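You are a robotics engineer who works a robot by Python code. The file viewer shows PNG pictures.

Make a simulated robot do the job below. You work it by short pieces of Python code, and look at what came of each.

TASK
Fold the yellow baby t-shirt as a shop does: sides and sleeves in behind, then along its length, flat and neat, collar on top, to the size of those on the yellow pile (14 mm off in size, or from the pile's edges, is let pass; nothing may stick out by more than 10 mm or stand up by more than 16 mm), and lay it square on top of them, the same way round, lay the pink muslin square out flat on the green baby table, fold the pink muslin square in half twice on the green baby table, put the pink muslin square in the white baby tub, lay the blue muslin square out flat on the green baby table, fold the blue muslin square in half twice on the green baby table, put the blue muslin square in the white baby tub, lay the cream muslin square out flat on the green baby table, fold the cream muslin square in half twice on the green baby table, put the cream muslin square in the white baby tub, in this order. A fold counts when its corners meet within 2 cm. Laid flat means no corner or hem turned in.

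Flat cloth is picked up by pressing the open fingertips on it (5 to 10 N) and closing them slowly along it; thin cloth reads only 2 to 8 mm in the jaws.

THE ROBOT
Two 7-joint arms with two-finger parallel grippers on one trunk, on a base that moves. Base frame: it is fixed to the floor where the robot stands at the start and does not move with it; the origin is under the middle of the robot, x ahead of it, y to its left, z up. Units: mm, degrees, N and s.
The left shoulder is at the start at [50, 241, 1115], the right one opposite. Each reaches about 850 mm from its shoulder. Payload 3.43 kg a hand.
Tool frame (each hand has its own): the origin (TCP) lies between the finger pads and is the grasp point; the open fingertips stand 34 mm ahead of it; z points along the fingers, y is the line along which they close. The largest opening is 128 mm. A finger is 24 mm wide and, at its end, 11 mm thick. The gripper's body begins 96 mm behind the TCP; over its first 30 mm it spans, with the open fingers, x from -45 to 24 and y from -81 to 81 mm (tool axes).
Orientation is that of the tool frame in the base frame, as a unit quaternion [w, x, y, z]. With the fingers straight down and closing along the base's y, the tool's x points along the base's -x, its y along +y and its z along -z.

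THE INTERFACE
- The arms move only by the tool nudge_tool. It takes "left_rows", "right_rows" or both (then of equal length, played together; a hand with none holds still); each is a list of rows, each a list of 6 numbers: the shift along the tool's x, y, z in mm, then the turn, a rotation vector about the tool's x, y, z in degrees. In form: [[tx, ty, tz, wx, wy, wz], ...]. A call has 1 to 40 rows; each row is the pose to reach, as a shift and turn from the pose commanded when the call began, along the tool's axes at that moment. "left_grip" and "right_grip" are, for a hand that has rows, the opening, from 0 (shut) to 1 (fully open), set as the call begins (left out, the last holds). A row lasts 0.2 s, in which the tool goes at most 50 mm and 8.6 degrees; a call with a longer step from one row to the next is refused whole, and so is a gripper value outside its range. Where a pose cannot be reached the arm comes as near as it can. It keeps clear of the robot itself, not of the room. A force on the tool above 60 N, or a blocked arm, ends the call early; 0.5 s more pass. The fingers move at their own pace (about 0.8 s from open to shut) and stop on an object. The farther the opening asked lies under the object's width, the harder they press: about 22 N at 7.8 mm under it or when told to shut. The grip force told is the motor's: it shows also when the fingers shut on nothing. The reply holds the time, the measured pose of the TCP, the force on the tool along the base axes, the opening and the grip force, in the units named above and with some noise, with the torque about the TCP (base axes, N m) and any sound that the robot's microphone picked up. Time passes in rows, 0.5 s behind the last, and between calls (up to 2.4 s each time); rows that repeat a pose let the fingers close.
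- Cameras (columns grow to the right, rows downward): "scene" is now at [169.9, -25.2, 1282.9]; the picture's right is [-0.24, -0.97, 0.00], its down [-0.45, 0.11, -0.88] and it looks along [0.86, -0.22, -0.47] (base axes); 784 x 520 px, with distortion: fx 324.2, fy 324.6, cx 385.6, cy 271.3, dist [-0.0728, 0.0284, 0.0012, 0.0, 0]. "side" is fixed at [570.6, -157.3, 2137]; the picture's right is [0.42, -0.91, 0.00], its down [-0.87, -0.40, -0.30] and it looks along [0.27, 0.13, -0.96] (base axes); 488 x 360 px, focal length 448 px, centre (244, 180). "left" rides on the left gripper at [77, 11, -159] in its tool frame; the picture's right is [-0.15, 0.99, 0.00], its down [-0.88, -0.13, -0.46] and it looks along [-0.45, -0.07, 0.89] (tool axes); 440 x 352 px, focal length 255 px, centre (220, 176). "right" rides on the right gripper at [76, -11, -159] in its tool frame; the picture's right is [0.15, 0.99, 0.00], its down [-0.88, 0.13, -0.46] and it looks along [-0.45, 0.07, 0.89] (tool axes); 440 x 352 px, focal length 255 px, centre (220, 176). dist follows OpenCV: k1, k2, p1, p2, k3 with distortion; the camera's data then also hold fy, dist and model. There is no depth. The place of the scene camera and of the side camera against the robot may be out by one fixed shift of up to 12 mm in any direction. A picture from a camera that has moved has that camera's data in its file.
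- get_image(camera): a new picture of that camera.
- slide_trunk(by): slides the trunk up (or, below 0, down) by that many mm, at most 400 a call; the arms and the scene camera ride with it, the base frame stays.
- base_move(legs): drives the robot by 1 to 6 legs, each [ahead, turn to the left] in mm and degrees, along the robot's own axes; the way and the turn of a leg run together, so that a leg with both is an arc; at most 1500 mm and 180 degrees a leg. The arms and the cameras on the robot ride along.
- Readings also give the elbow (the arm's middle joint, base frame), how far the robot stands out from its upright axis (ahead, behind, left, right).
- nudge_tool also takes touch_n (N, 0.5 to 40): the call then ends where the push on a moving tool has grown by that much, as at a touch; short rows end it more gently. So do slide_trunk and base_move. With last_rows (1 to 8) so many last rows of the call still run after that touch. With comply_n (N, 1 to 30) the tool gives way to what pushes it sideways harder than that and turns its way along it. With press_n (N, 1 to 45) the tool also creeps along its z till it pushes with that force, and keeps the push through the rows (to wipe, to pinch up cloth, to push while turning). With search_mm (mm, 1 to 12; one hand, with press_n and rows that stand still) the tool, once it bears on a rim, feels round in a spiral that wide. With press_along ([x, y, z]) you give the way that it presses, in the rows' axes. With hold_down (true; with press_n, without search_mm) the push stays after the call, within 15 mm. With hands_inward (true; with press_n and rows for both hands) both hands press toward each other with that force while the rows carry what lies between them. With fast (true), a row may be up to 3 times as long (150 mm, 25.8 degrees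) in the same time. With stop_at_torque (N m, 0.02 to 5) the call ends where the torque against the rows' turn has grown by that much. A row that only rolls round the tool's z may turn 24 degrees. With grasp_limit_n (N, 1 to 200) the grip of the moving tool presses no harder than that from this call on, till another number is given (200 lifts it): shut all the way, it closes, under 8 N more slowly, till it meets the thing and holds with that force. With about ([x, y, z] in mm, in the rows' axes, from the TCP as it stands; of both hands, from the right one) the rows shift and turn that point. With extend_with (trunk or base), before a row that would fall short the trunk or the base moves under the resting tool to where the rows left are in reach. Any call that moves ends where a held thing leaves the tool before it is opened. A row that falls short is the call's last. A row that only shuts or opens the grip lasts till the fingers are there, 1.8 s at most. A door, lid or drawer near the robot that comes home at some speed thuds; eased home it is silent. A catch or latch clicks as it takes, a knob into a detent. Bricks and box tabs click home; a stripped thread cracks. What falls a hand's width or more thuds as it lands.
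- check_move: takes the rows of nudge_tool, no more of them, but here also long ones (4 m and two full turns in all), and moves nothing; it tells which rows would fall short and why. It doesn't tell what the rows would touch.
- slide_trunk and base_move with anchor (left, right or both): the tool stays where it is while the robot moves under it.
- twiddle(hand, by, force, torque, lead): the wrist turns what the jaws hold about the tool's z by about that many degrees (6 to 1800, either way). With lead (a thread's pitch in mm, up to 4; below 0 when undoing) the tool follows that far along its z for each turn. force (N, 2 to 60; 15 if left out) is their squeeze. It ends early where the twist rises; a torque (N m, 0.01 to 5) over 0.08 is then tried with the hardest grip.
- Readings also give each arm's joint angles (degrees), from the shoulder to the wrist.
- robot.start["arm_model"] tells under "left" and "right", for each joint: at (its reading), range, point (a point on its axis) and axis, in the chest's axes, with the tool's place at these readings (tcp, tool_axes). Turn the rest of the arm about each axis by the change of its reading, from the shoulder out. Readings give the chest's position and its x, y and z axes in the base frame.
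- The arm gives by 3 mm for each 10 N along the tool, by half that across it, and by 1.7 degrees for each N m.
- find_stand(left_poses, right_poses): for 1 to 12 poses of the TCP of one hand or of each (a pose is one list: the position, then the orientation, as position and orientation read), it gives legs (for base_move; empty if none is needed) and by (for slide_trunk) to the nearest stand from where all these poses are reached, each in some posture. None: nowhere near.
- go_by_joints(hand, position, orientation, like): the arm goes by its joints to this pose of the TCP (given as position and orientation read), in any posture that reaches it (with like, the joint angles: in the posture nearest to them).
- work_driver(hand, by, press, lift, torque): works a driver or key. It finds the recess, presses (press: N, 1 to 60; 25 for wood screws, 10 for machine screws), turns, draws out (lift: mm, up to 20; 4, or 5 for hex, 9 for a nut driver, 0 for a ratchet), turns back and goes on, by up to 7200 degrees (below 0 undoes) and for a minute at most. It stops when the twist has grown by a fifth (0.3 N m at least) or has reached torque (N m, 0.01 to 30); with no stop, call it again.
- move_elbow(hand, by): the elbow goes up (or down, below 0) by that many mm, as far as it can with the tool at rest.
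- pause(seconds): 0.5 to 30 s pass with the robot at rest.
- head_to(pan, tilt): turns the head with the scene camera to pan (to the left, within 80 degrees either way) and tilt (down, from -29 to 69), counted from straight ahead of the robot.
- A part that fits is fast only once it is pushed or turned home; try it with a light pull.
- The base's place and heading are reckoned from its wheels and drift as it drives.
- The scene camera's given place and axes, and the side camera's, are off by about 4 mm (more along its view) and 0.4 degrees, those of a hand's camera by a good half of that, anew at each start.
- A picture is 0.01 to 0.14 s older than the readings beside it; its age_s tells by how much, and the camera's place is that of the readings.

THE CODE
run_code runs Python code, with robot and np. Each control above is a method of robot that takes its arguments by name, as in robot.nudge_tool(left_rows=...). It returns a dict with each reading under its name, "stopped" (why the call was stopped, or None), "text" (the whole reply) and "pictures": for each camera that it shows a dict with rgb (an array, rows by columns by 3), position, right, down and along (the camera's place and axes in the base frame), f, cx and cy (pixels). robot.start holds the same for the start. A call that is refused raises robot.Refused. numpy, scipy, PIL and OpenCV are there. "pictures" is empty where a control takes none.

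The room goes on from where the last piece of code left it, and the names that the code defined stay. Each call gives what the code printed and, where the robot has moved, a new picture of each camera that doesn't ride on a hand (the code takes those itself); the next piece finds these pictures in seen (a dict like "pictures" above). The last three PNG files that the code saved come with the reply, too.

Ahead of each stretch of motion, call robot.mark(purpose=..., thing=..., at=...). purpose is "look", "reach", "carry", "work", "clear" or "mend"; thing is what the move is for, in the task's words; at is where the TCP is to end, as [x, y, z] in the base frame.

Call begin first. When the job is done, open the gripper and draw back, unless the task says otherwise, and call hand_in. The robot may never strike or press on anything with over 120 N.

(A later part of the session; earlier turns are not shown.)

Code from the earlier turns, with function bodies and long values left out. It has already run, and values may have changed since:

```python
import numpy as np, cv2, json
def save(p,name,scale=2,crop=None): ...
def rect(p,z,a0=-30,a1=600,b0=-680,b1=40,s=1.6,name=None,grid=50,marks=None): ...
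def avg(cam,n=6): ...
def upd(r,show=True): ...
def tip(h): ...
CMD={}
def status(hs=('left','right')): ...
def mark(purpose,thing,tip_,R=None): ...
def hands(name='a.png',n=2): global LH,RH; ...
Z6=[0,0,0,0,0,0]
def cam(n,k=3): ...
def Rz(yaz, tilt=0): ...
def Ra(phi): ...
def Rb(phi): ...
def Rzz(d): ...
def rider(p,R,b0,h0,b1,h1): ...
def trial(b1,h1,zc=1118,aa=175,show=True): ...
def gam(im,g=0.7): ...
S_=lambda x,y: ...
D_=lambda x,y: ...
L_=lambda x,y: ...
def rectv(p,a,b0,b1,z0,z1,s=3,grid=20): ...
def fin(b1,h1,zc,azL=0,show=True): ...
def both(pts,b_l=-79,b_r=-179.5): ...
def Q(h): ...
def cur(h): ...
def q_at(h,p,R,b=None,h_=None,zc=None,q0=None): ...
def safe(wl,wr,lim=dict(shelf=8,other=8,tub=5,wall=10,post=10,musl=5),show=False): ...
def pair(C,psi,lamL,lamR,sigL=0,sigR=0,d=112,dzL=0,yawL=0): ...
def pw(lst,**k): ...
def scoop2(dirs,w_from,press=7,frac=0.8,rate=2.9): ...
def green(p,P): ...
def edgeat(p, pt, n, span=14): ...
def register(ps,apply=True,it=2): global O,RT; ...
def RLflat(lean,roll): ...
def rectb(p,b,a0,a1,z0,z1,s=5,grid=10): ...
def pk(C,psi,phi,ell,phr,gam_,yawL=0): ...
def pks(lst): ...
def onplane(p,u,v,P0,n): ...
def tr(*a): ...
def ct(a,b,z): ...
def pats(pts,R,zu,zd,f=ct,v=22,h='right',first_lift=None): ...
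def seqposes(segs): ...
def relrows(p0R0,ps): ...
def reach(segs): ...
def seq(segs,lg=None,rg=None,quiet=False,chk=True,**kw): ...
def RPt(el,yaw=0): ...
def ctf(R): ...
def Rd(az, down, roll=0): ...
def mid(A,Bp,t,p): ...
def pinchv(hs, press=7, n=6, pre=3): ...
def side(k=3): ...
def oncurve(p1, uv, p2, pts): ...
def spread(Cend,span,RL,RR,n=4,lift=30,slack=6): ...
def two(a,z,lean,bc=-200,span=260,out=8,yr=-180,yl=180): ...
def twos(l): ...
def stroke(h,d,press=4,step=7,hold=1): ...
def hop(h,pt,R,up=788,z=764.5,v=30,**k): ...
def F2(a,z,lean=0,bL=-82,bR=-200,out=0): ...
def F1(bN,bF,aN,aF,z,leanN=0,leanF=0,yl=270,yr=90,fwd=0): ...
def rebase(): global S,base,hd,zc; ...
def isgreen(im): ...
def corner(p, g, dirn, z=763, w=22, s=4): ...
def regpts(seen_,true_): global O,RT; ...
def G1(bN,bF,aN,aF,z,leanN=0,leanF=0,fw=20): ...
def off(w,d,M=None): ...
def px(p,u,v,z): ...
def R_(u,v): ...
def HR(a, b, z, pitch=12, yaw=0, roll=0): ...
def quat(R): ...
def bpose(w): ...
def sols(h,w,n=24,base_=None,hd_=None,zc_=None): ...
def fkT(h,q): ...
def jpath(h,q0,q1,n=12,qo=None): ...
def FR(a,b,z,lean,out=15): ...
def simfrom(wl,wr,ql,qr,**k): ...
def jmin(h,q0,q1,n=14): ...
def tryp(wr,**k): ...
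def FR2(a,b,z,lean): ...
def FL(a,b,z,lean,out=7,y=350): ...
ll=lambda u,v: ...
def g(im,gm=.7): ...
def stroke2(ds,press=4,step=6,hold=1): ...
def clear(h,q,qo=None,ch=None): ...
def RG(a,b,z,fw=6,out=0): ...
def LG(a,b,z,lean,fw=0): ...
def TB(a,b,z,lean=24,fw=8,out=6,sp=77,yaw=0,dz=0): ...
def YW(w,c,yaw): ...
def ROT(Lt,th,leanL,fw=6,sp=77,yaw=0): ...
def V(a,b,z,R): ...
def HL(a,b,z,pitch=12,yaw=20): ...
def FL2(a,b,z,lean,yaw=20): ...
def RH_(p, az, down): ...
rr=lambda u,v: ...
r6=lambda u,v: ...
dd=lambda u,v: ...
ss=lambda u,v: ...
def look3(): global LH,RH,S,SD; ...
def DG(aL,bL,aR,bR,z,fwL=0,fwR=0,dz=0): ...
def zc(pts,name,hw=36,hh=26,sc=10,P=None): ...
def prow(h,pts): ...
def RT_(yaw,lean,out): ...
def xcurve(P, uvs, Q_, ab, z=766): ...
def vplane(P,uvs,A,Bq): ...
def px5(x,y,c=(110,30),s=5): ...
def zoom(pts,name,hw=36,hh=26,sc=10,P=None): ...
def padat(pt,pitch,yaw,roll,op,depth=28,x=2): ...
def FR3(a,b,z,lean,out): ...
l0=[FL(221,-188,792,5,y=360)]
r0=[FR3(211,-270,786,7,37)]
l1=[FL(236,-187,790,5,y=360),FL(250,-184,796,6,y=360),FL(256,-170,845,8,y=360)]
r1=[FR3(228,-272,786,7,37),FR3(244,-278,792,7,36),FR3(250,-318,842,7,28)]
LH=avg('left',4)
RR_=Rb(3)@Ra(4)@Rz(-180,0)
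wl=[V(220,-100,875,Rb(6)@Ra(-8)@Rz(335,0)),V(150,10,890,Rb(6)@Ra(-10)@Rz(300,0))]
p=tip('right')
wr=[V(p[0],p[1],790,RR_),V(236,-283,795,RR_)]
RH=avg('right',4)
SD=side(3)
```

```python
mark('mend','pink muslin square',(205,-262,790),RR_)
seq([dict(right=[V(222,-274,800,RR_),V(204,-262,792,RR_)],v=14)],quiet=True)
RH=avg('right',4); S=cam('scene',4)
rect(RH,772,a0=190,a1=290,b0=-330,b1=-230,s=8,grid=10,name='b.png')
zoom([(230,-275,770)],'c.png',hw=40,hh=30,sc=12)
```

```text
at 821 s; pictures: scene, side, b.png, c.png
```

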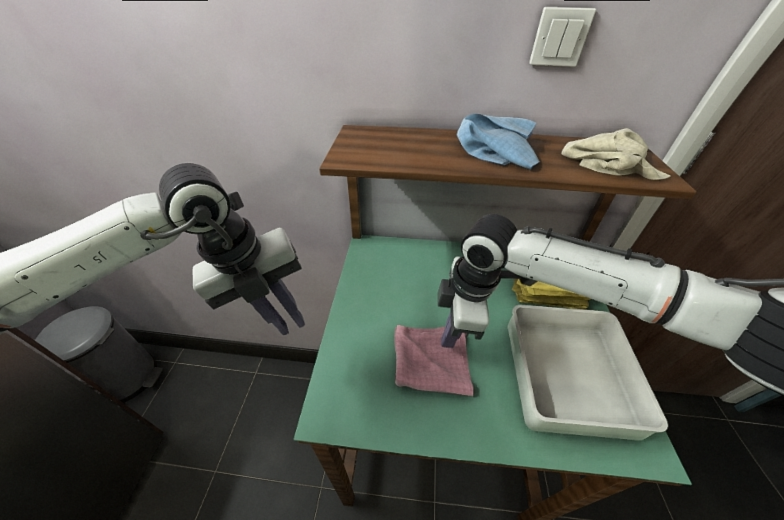

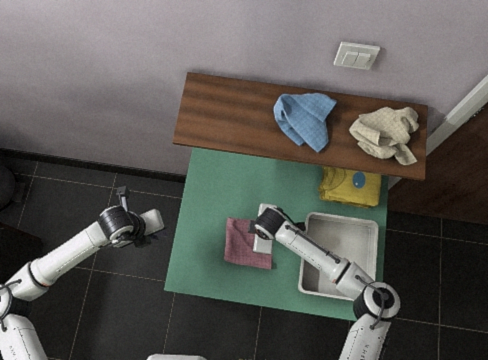

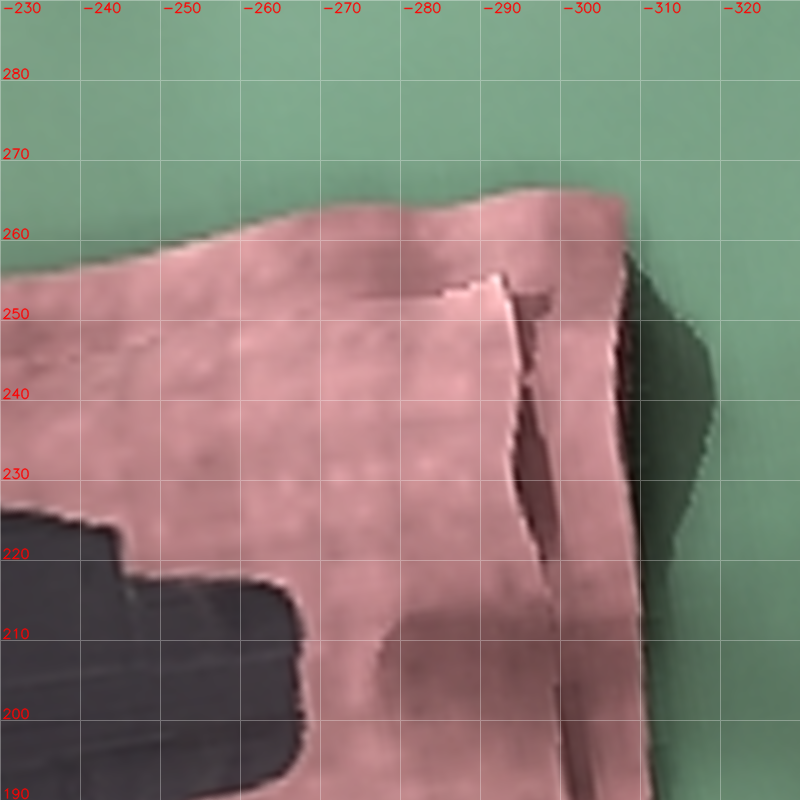

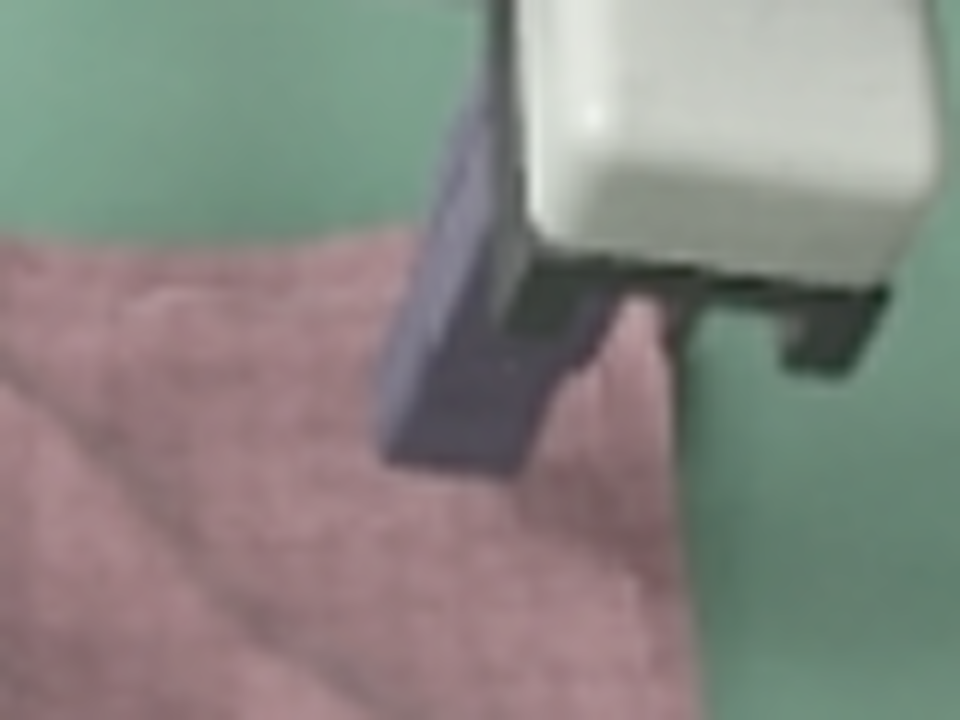

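```python
mark('work','pink muslin square',(216,-272,764),RR_)
seq([dict(right=[V(214,-263,768,RR_)],v=12)],quiet=True)
stroke('right',(1,-9),press=3.5,step=3,hold=1)
p=tip('right')
Rp=Rz(-90,0)
wr=[V(p[0],p[1],792,RR_),V(200,-225,828,Rz(-135,0)),V(186,-176,822,Rp)]
mark('reach','pink muslin square',wr[-1][0],Rp)
safe(None,wr); seq([dict(right=wr[:1],v=16,ease=False)],quiet=True); seq([dict(right=wr[1:],v=28,w=8.4)],rg=44)
RH=avg('right',4); S=cam('scene',4); SD=side(3)
rect(RH,772,a0=100,a1=290,b0=-330,b1=-130,s=5,grid=20,name='b.png')
zoom([(190,-240,770)],'c.png',hw=70,hh=52,sc=8); save(g(RH['rgb'],0.9),'a.png',3)
```

```text
t 824.2
right tip [ 216.  -269.9  763.5] z [0.05, 0.08, -1.0] w 0.0 gf 16.1 F [-1.5  2.4  5.9] q [64.0, 28.0, -83.0, 80.0, 68.0, -75.0, -32.0] el [  28. -530. 1087.]
{'shelf': 52.0, 'musl': 91.0, 'tub': 107.0, 'table': 0.0, 'wall': 257.0, 'post': 263.0, 'pile': 152.0, 'other': 76.0}
t 828.1 rows 13
right tip [ 185.6 -175.8  822.5] z [-0.0, -0.0, -1.0] w 44.2 gf 0.1 F [-0.5 -0.9 -0.2] q [74.0, 13.0, -88.0, 75.0, 76.0, -85.0, -112.0] el [  60. -445. 1127.]
at 828 s; pictures: scene, side, b.png, c.png, a.png
```

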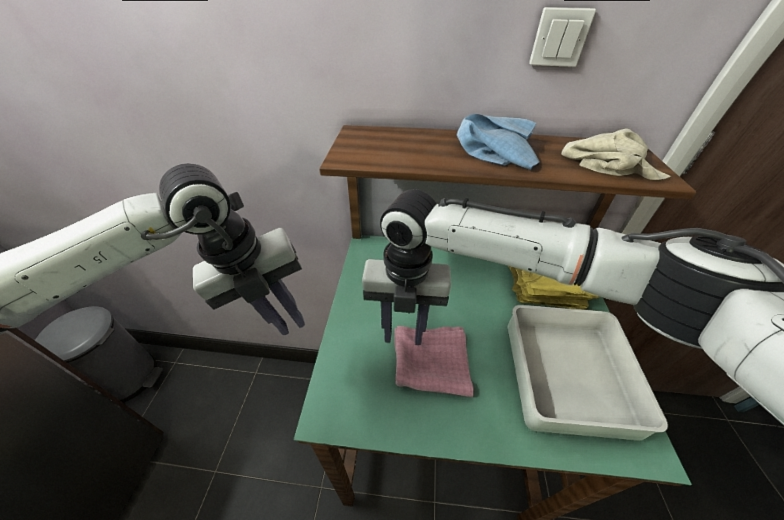

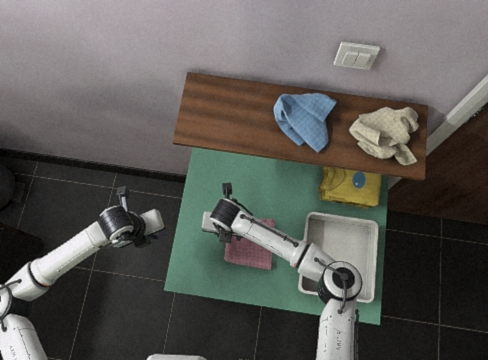

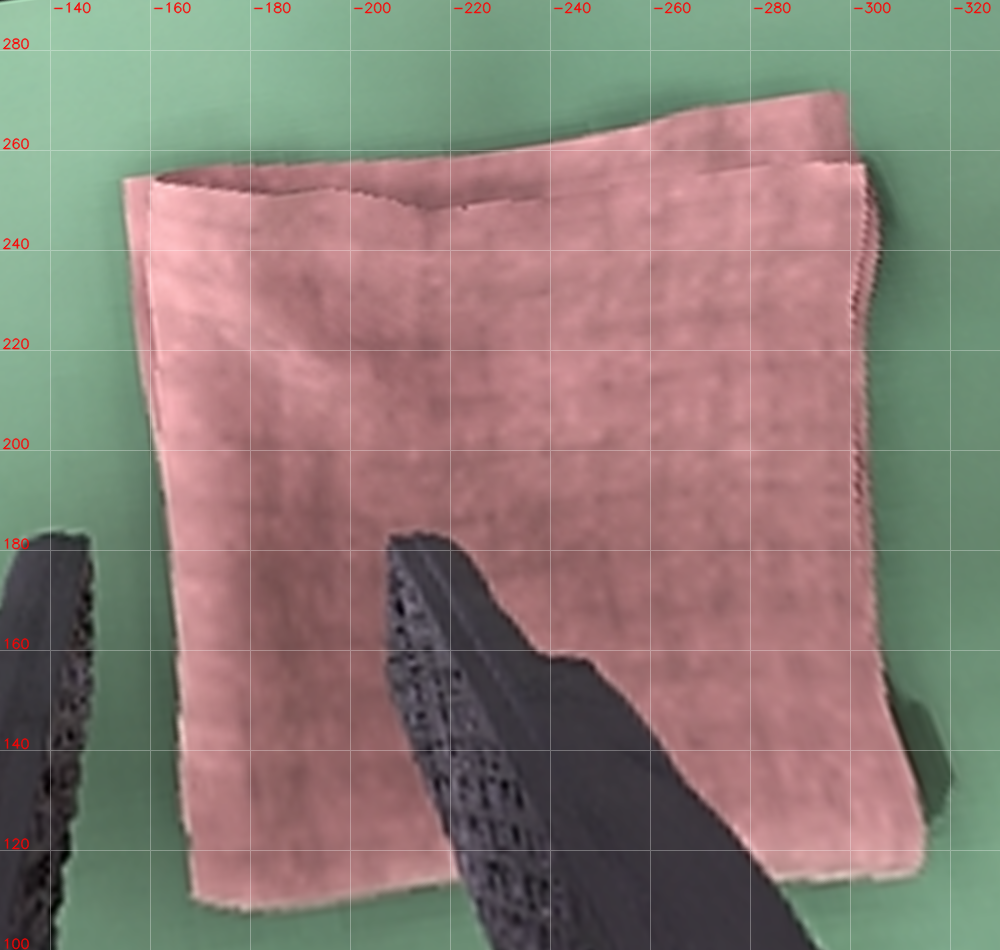

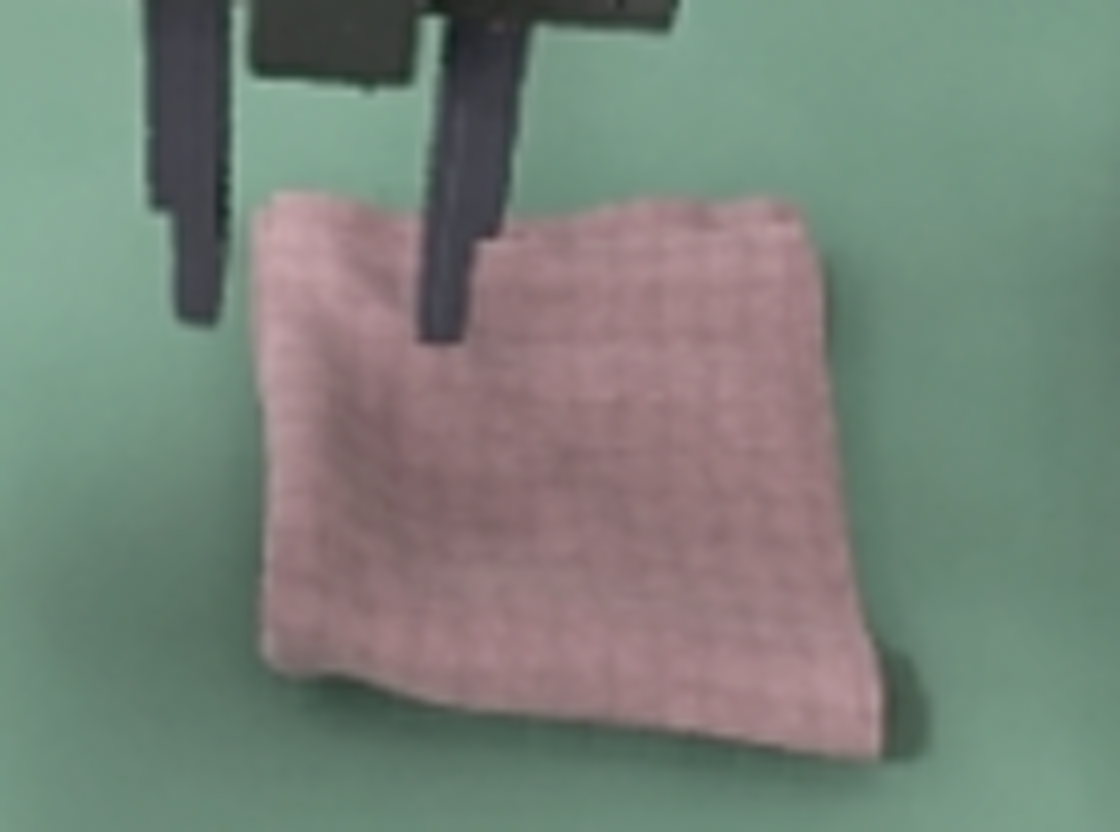

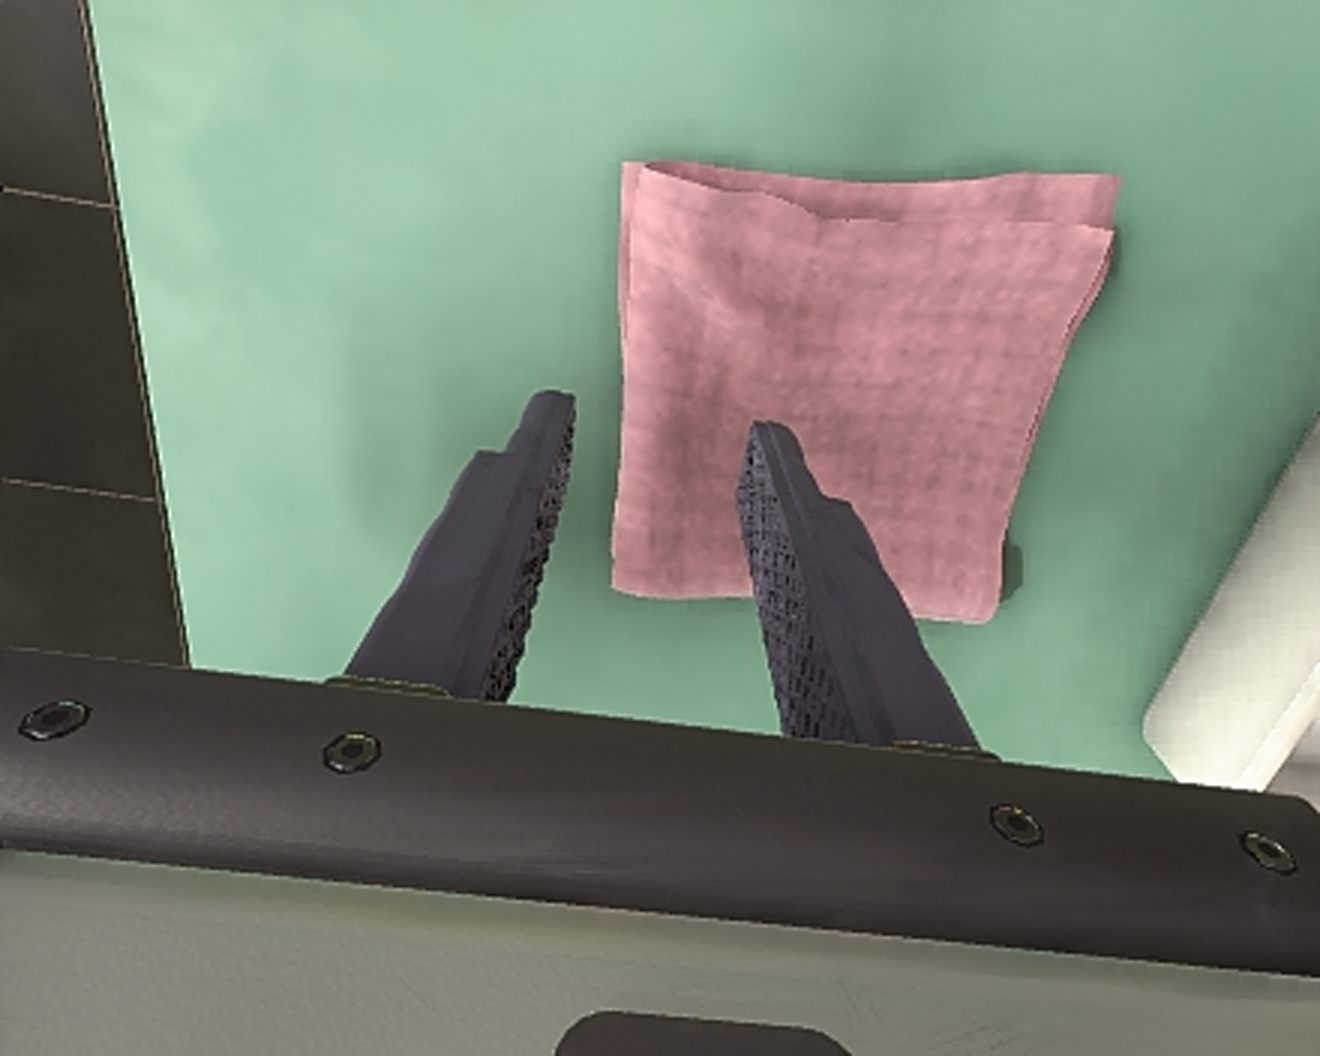

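```python
Rp=Ra(-2)@Rz(-86,0)
mark('reach','pink muslin square',(186,-195,764),Rp)
w=[V(186,-178,790,Rp),V(186,-178,765.5,Rp)]
safe(None,w); seq([dict(right=w,v=20)],quiet=True)
r=upd(robot.nudge_tool(right_rows=[Z6]*4,press_n=7)); CMD['right']=None; status(['right'])
d=Rzz(4)@np.array([0,-1.,0])
scoop2({'right':d},44,press=7)
RH=avg('right',3); save(g(RH['rgb'],0.9),'a.png',3); S=cam('scene',3); zoom([(190,-230,770)],'c.png',hw=70,hh=52,sc=8)
```

```text
{'shelf': 61.0, 'musl': 111.0, 'tub': 166.0, 'table': 3.0, 'wall': 265.0, 'post': 260.0, 'pile': 235.0, 'other': 75.0}
right tip [ 185.6 -177.6  761.2] z [-0.0, -0.04, -1.0] w 44.2 gf 0.6 F [-2.2 -0.4  7.5] q [70.0, 9.0, -93.0, 68.0, 73.0, -79.0, -117.0] el [  53. -427. 1103.]
took 3.8
right tip [ 187.1 -190.6  761.9] z [-0.0, -0.02, -1.0] w 2.6 gf 21.7 F [-1.8  6.   6.7] q [70.0, 12.0, -92.0, 70.0, 73.0, -79.0, -118.0] el [  53. -444. 1103.]
at 835 s; pictures: scene, side, a.png, c.png
```

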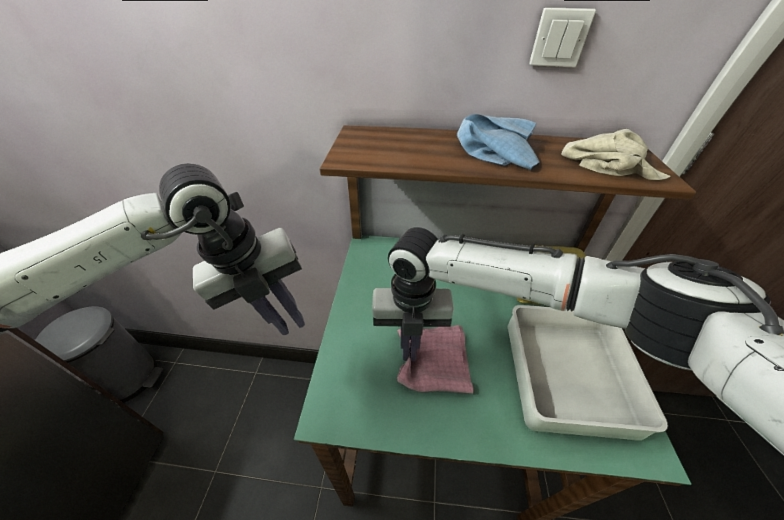

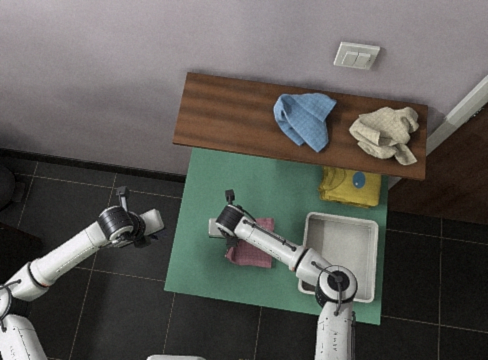

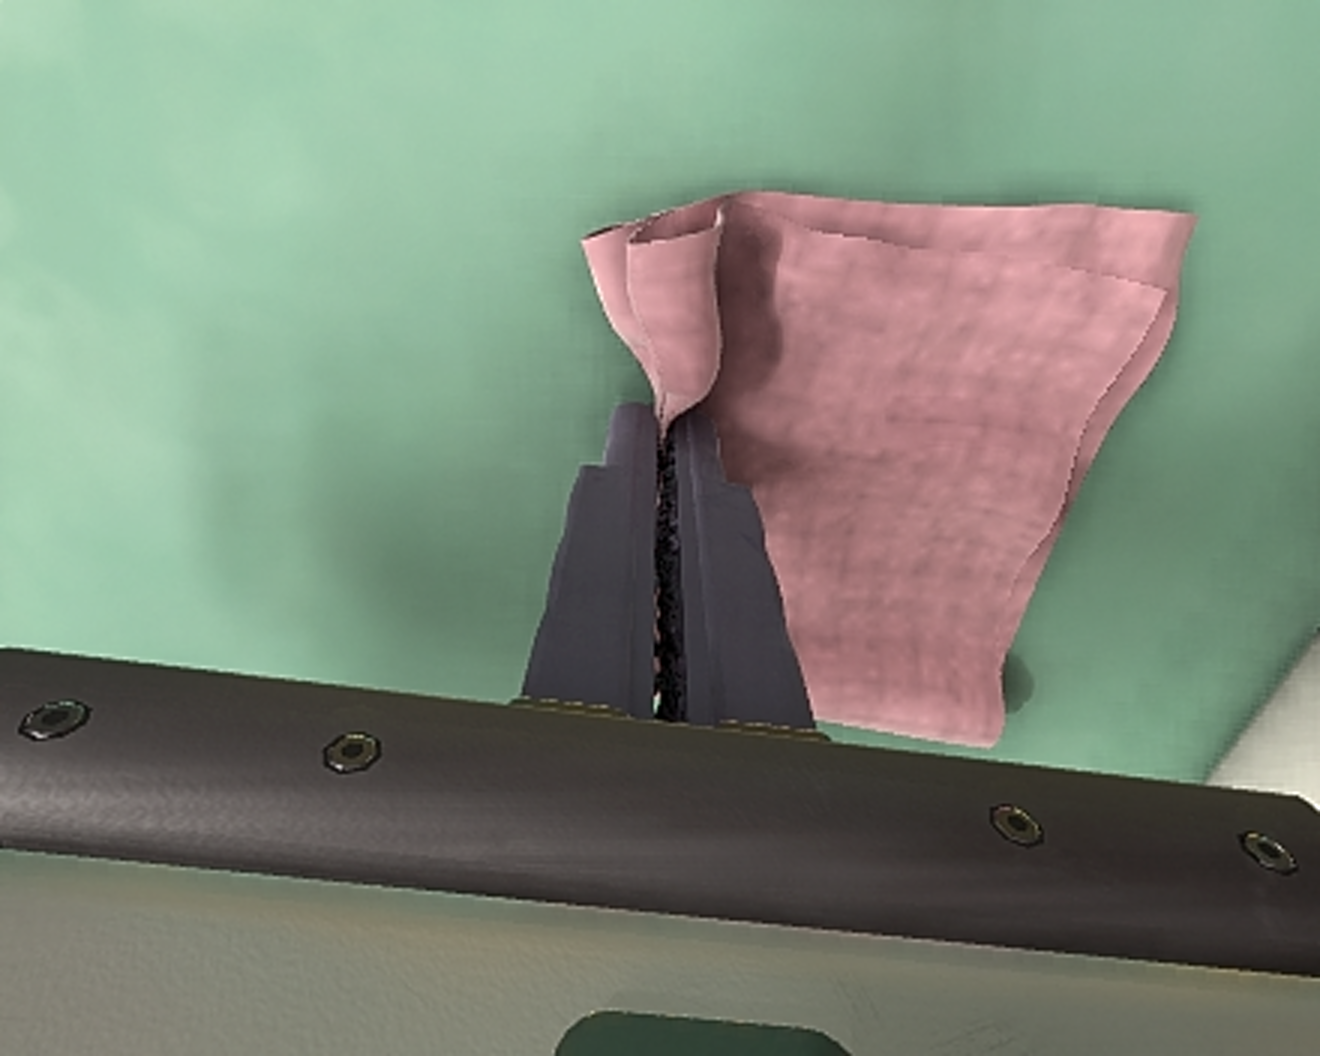

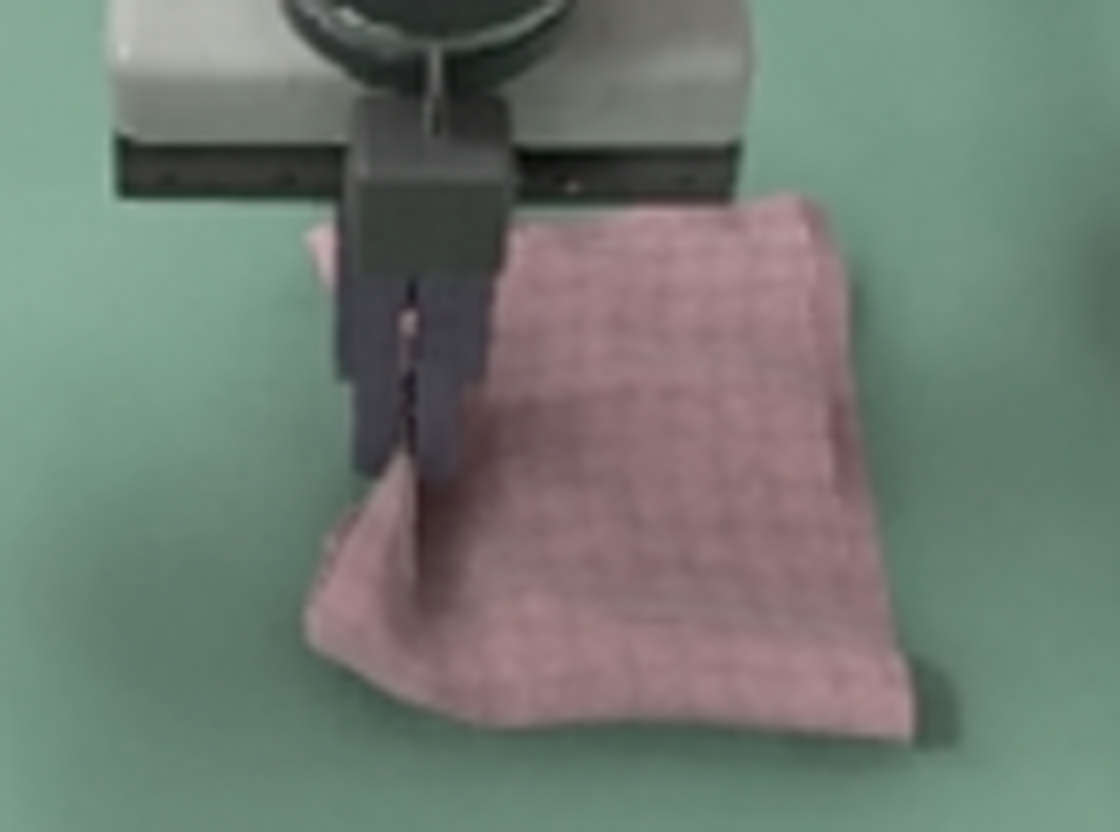

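```python
Rp=Rz(-88,0)
mark('carry','pink muslin square',(180,-556,780),Rp)
w=[V(187,-193,790,Rp),V(186,-215,835,Rp)]
safe(None,w); seq([dict(right=w,v=16)])
RH=avg('right',3); save(g(RH['rgb'],0.8),'a.png',3); S=cam('scene',3); zoom([(190,-230,790)],'c.png',hw=70,hh=52,sc=8)
```

```text
{'shelf': 61.0, 'musl': 98.0, 'tub': 151.0, 'table': 0.0, 'wall': 263.0, 'post': 264.0, 'pile': 222.0, 'other': 103.0}
right off by 4.2
t 836.5 rows 8
right tip [ 185.4 -219.3  833.2] z [0.0, -0.01, -1.0] w 2.6 gf 22.0 F [0.2 0.6 0. ] q [75.0, 20.0, -88.0, 82.0, 76.0, -86.0, -114.0] el [  57. -486. 1134.]
at 837 s; pictures: scene, side, a.png, c.png
```

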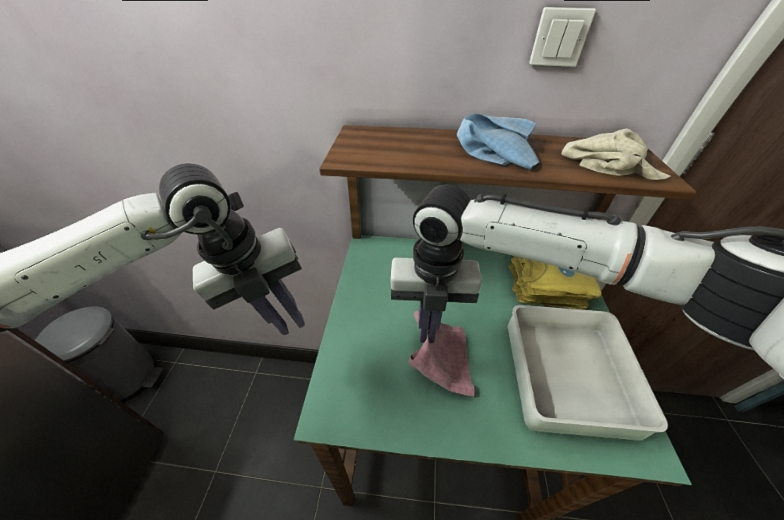

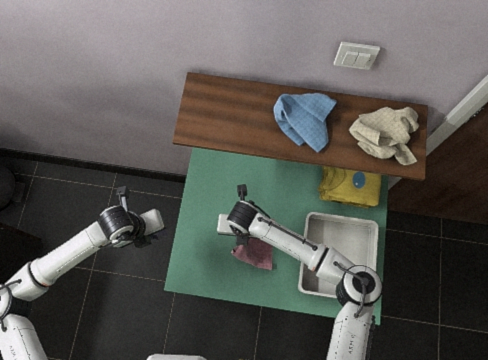

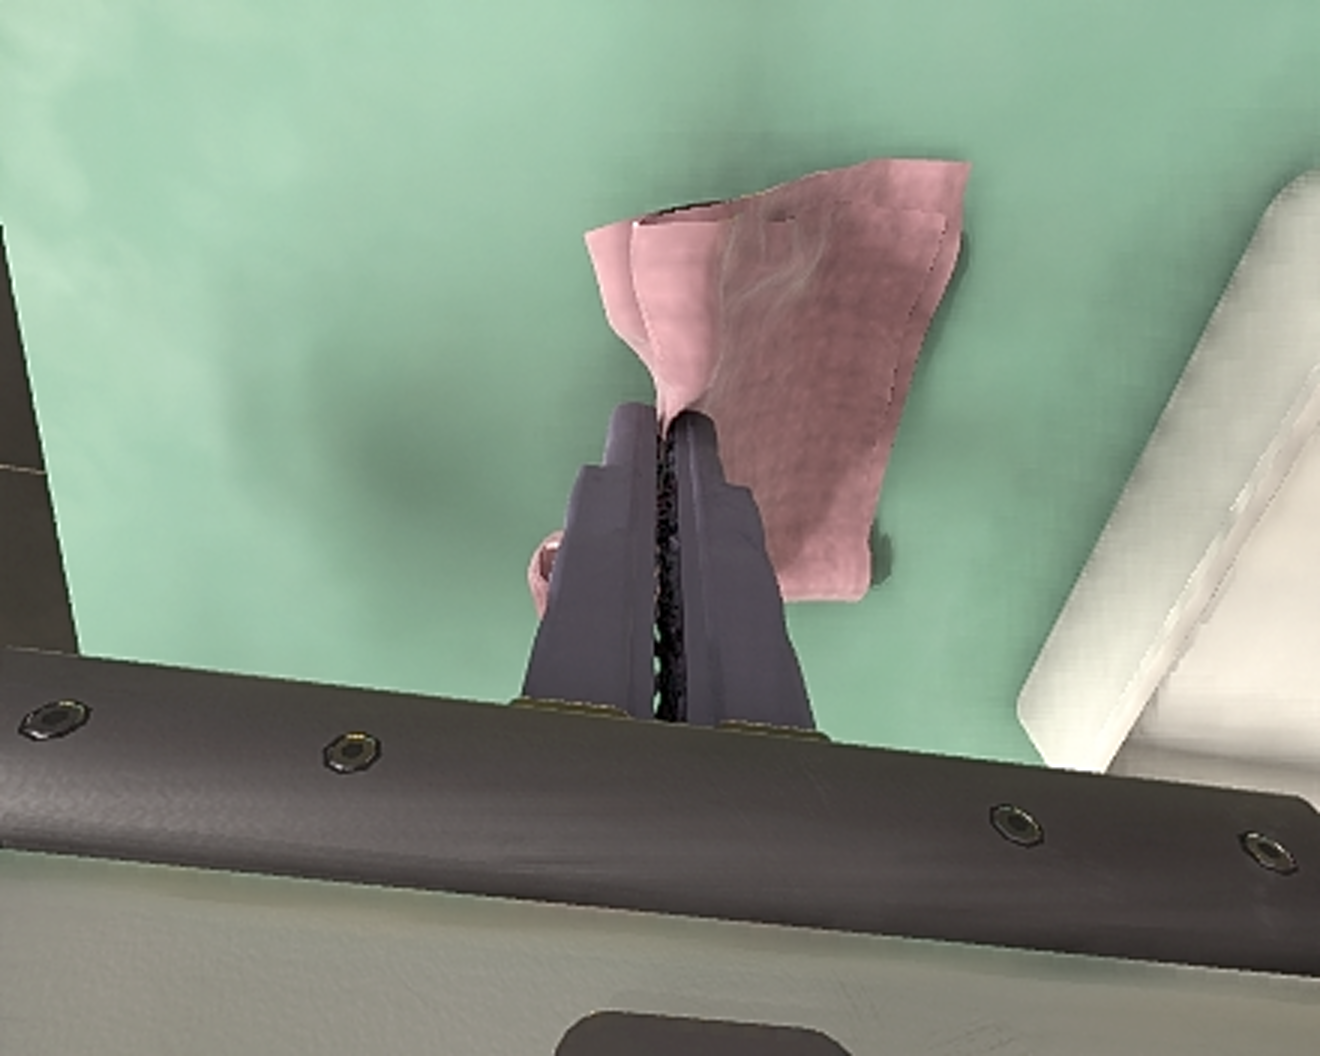

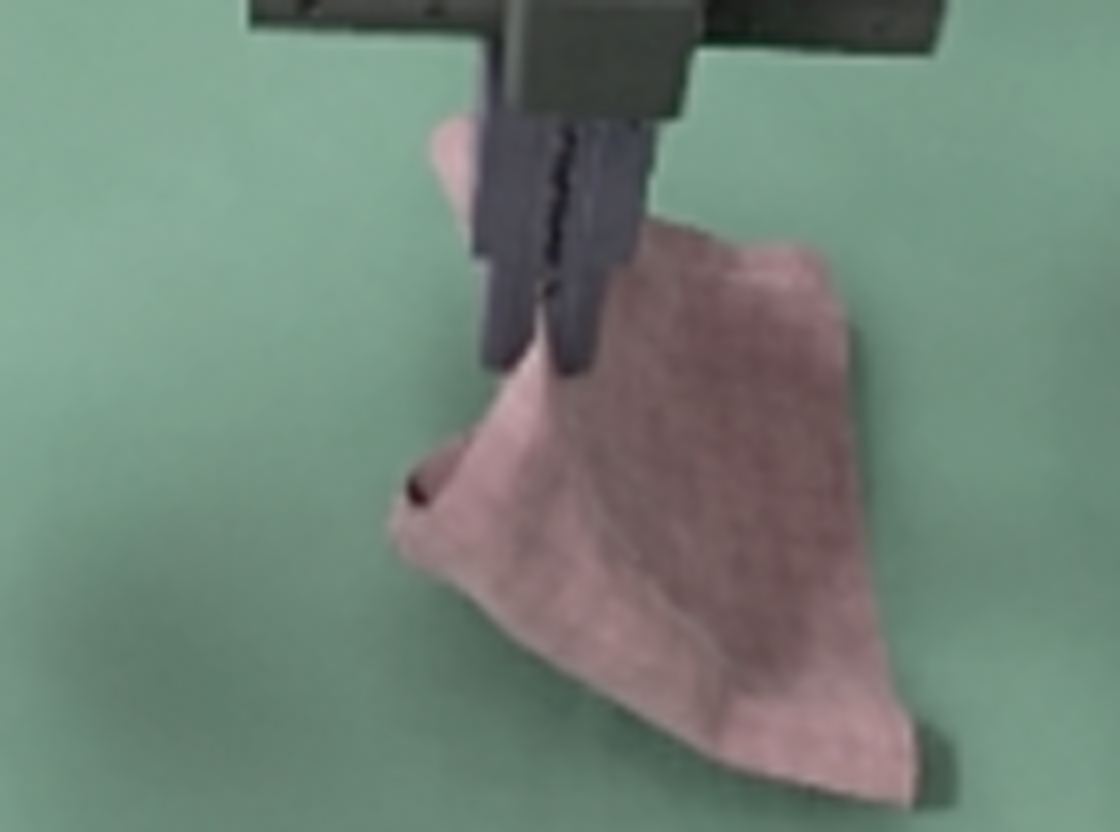

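```python
Rq=Rz(-90,0)
w=[V(184,-262,900,Rq),V(180,-330,958,Rq),V(175,-450,966,Rq),V(173,-545,950,Ra(-8)@Rq),V(172,-568,925,Ra(-14)@Rq)]
safe(None,w); seq([dict(right=w,v=28)])
RH=avg('right',3); save(g(RH['rgb'],0.8),'a.png',3); S=cam('scene',3); zoom([(175,-550,840)],'c.png',hw=100,hh=72,sc=6)
SD=side(3); rect(SD,810,a0=30,a1=320,b0=-660,b1=-370,s=3,grid=20,name='b.png')
```

```text
{'shelf': 62.0, 'musl': 98.0, 'tub': 104.0, 'table': 71.0, 'wall': 267.0, 'post': 281.0, 'pile': 177.0, 'other': 114.0}
t 840.3 rows 17
right tip [ 171.6 -567.7  923.8] z [0.0, -0.24, -0.97] w 2.6 gf 21.5 F [-0.2  1.2 -1.1] q [81.0, 66.0, -83.0, 101.0, 75.0, -99.0, -139.0] el [ -67. -684. 1190.]
at 841 s; pictures: scene, side, a.png, c.png, b.png
```

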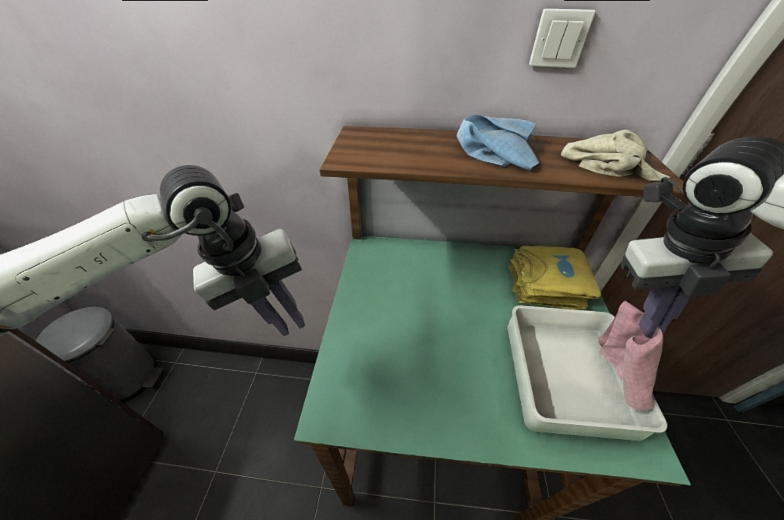

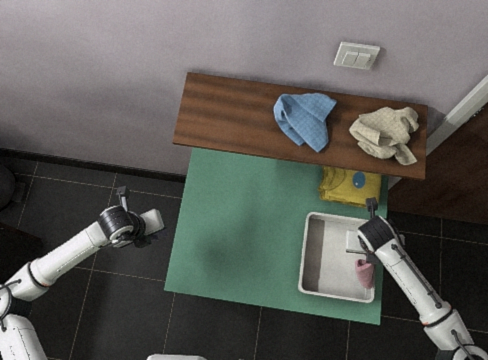

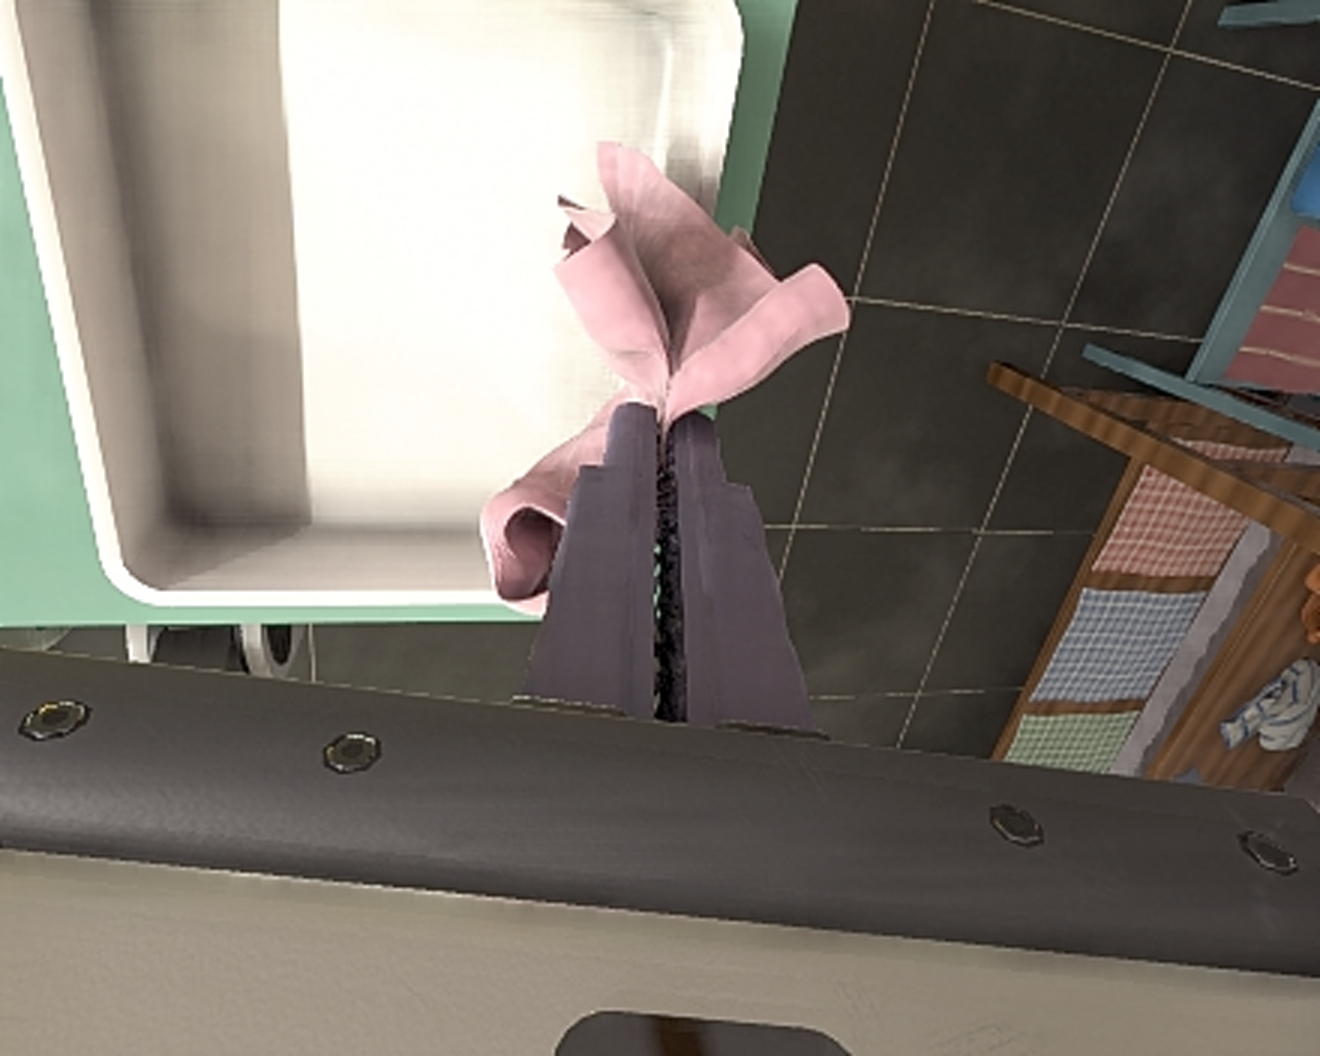

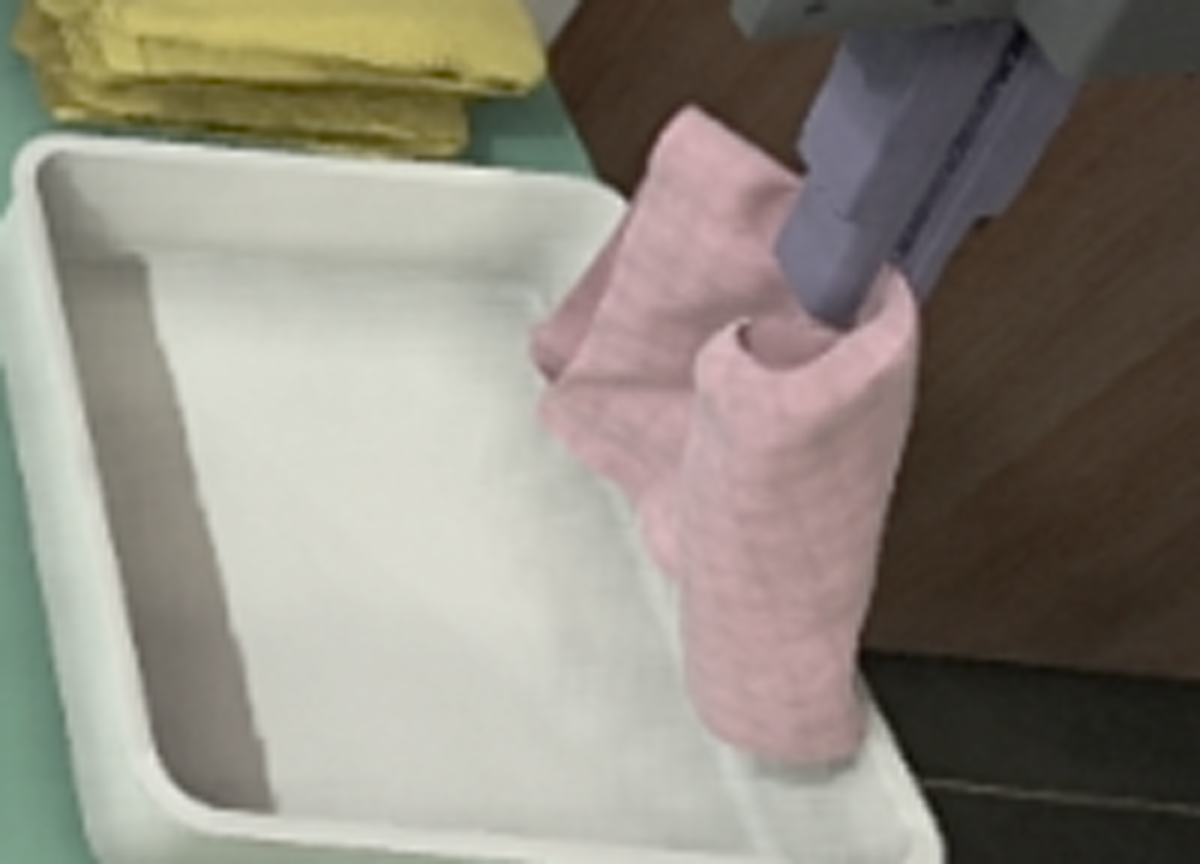

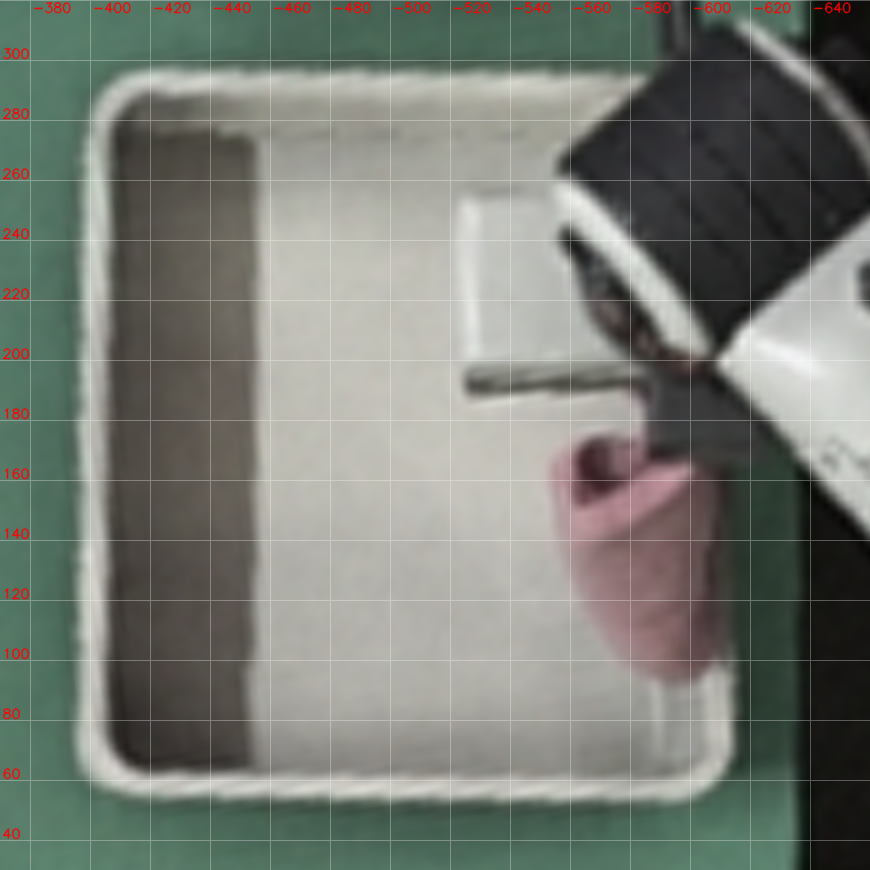

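```python
w=[V(173,-600,955,Ra(-8)@Rq),V(174,-665,948,Ra(-4)@Rq),V(174,-682,905,Ra(-6)@Rq),V(174,-655,875,Ra(-12)@Rq),V(174,-600,856,Ra(-18)@Rq),V(174,-555,836,Ra(-18)@Rq)]
w2=[V(174,-500,805,Ra(-14)@Rq),V(174,-455,779,Ra(-6)@Rq)]
print(reach([dict(right=w+w2,v=24)]))
safe(None,w+w2); seq([dict(right=w,v=22)])
RH=avg('right',3); save(g(RH['rgb'],0.8),'a.png',3); S=cam('scene',3); zoom([(175,-550,820)],'c.png',hw=100,hh=72,sc=6)
```

```text
(20, 'every row is in reach')
{'shelf': 74.0, 'musl': 109.0, 'tub': 17.0, 'table': 15.0, 'wall': 279.0, 'post': 308.0, 'pile': 143.0, 'other': 340.0}
t 844.4 rows 17
right tip [ 173.6 -554.6  835.7] z [-0.0, -0.31, -0.95] w 2.6 gf 21.8 F [0.6 0.5 0. ] q [73.0, 60.0, -89.0, 98.0, 67.0, -91.0, -134.0] el [ -45. -666. 1159.]
at 844 s; pictures: scene, side, a.png, c.png
```

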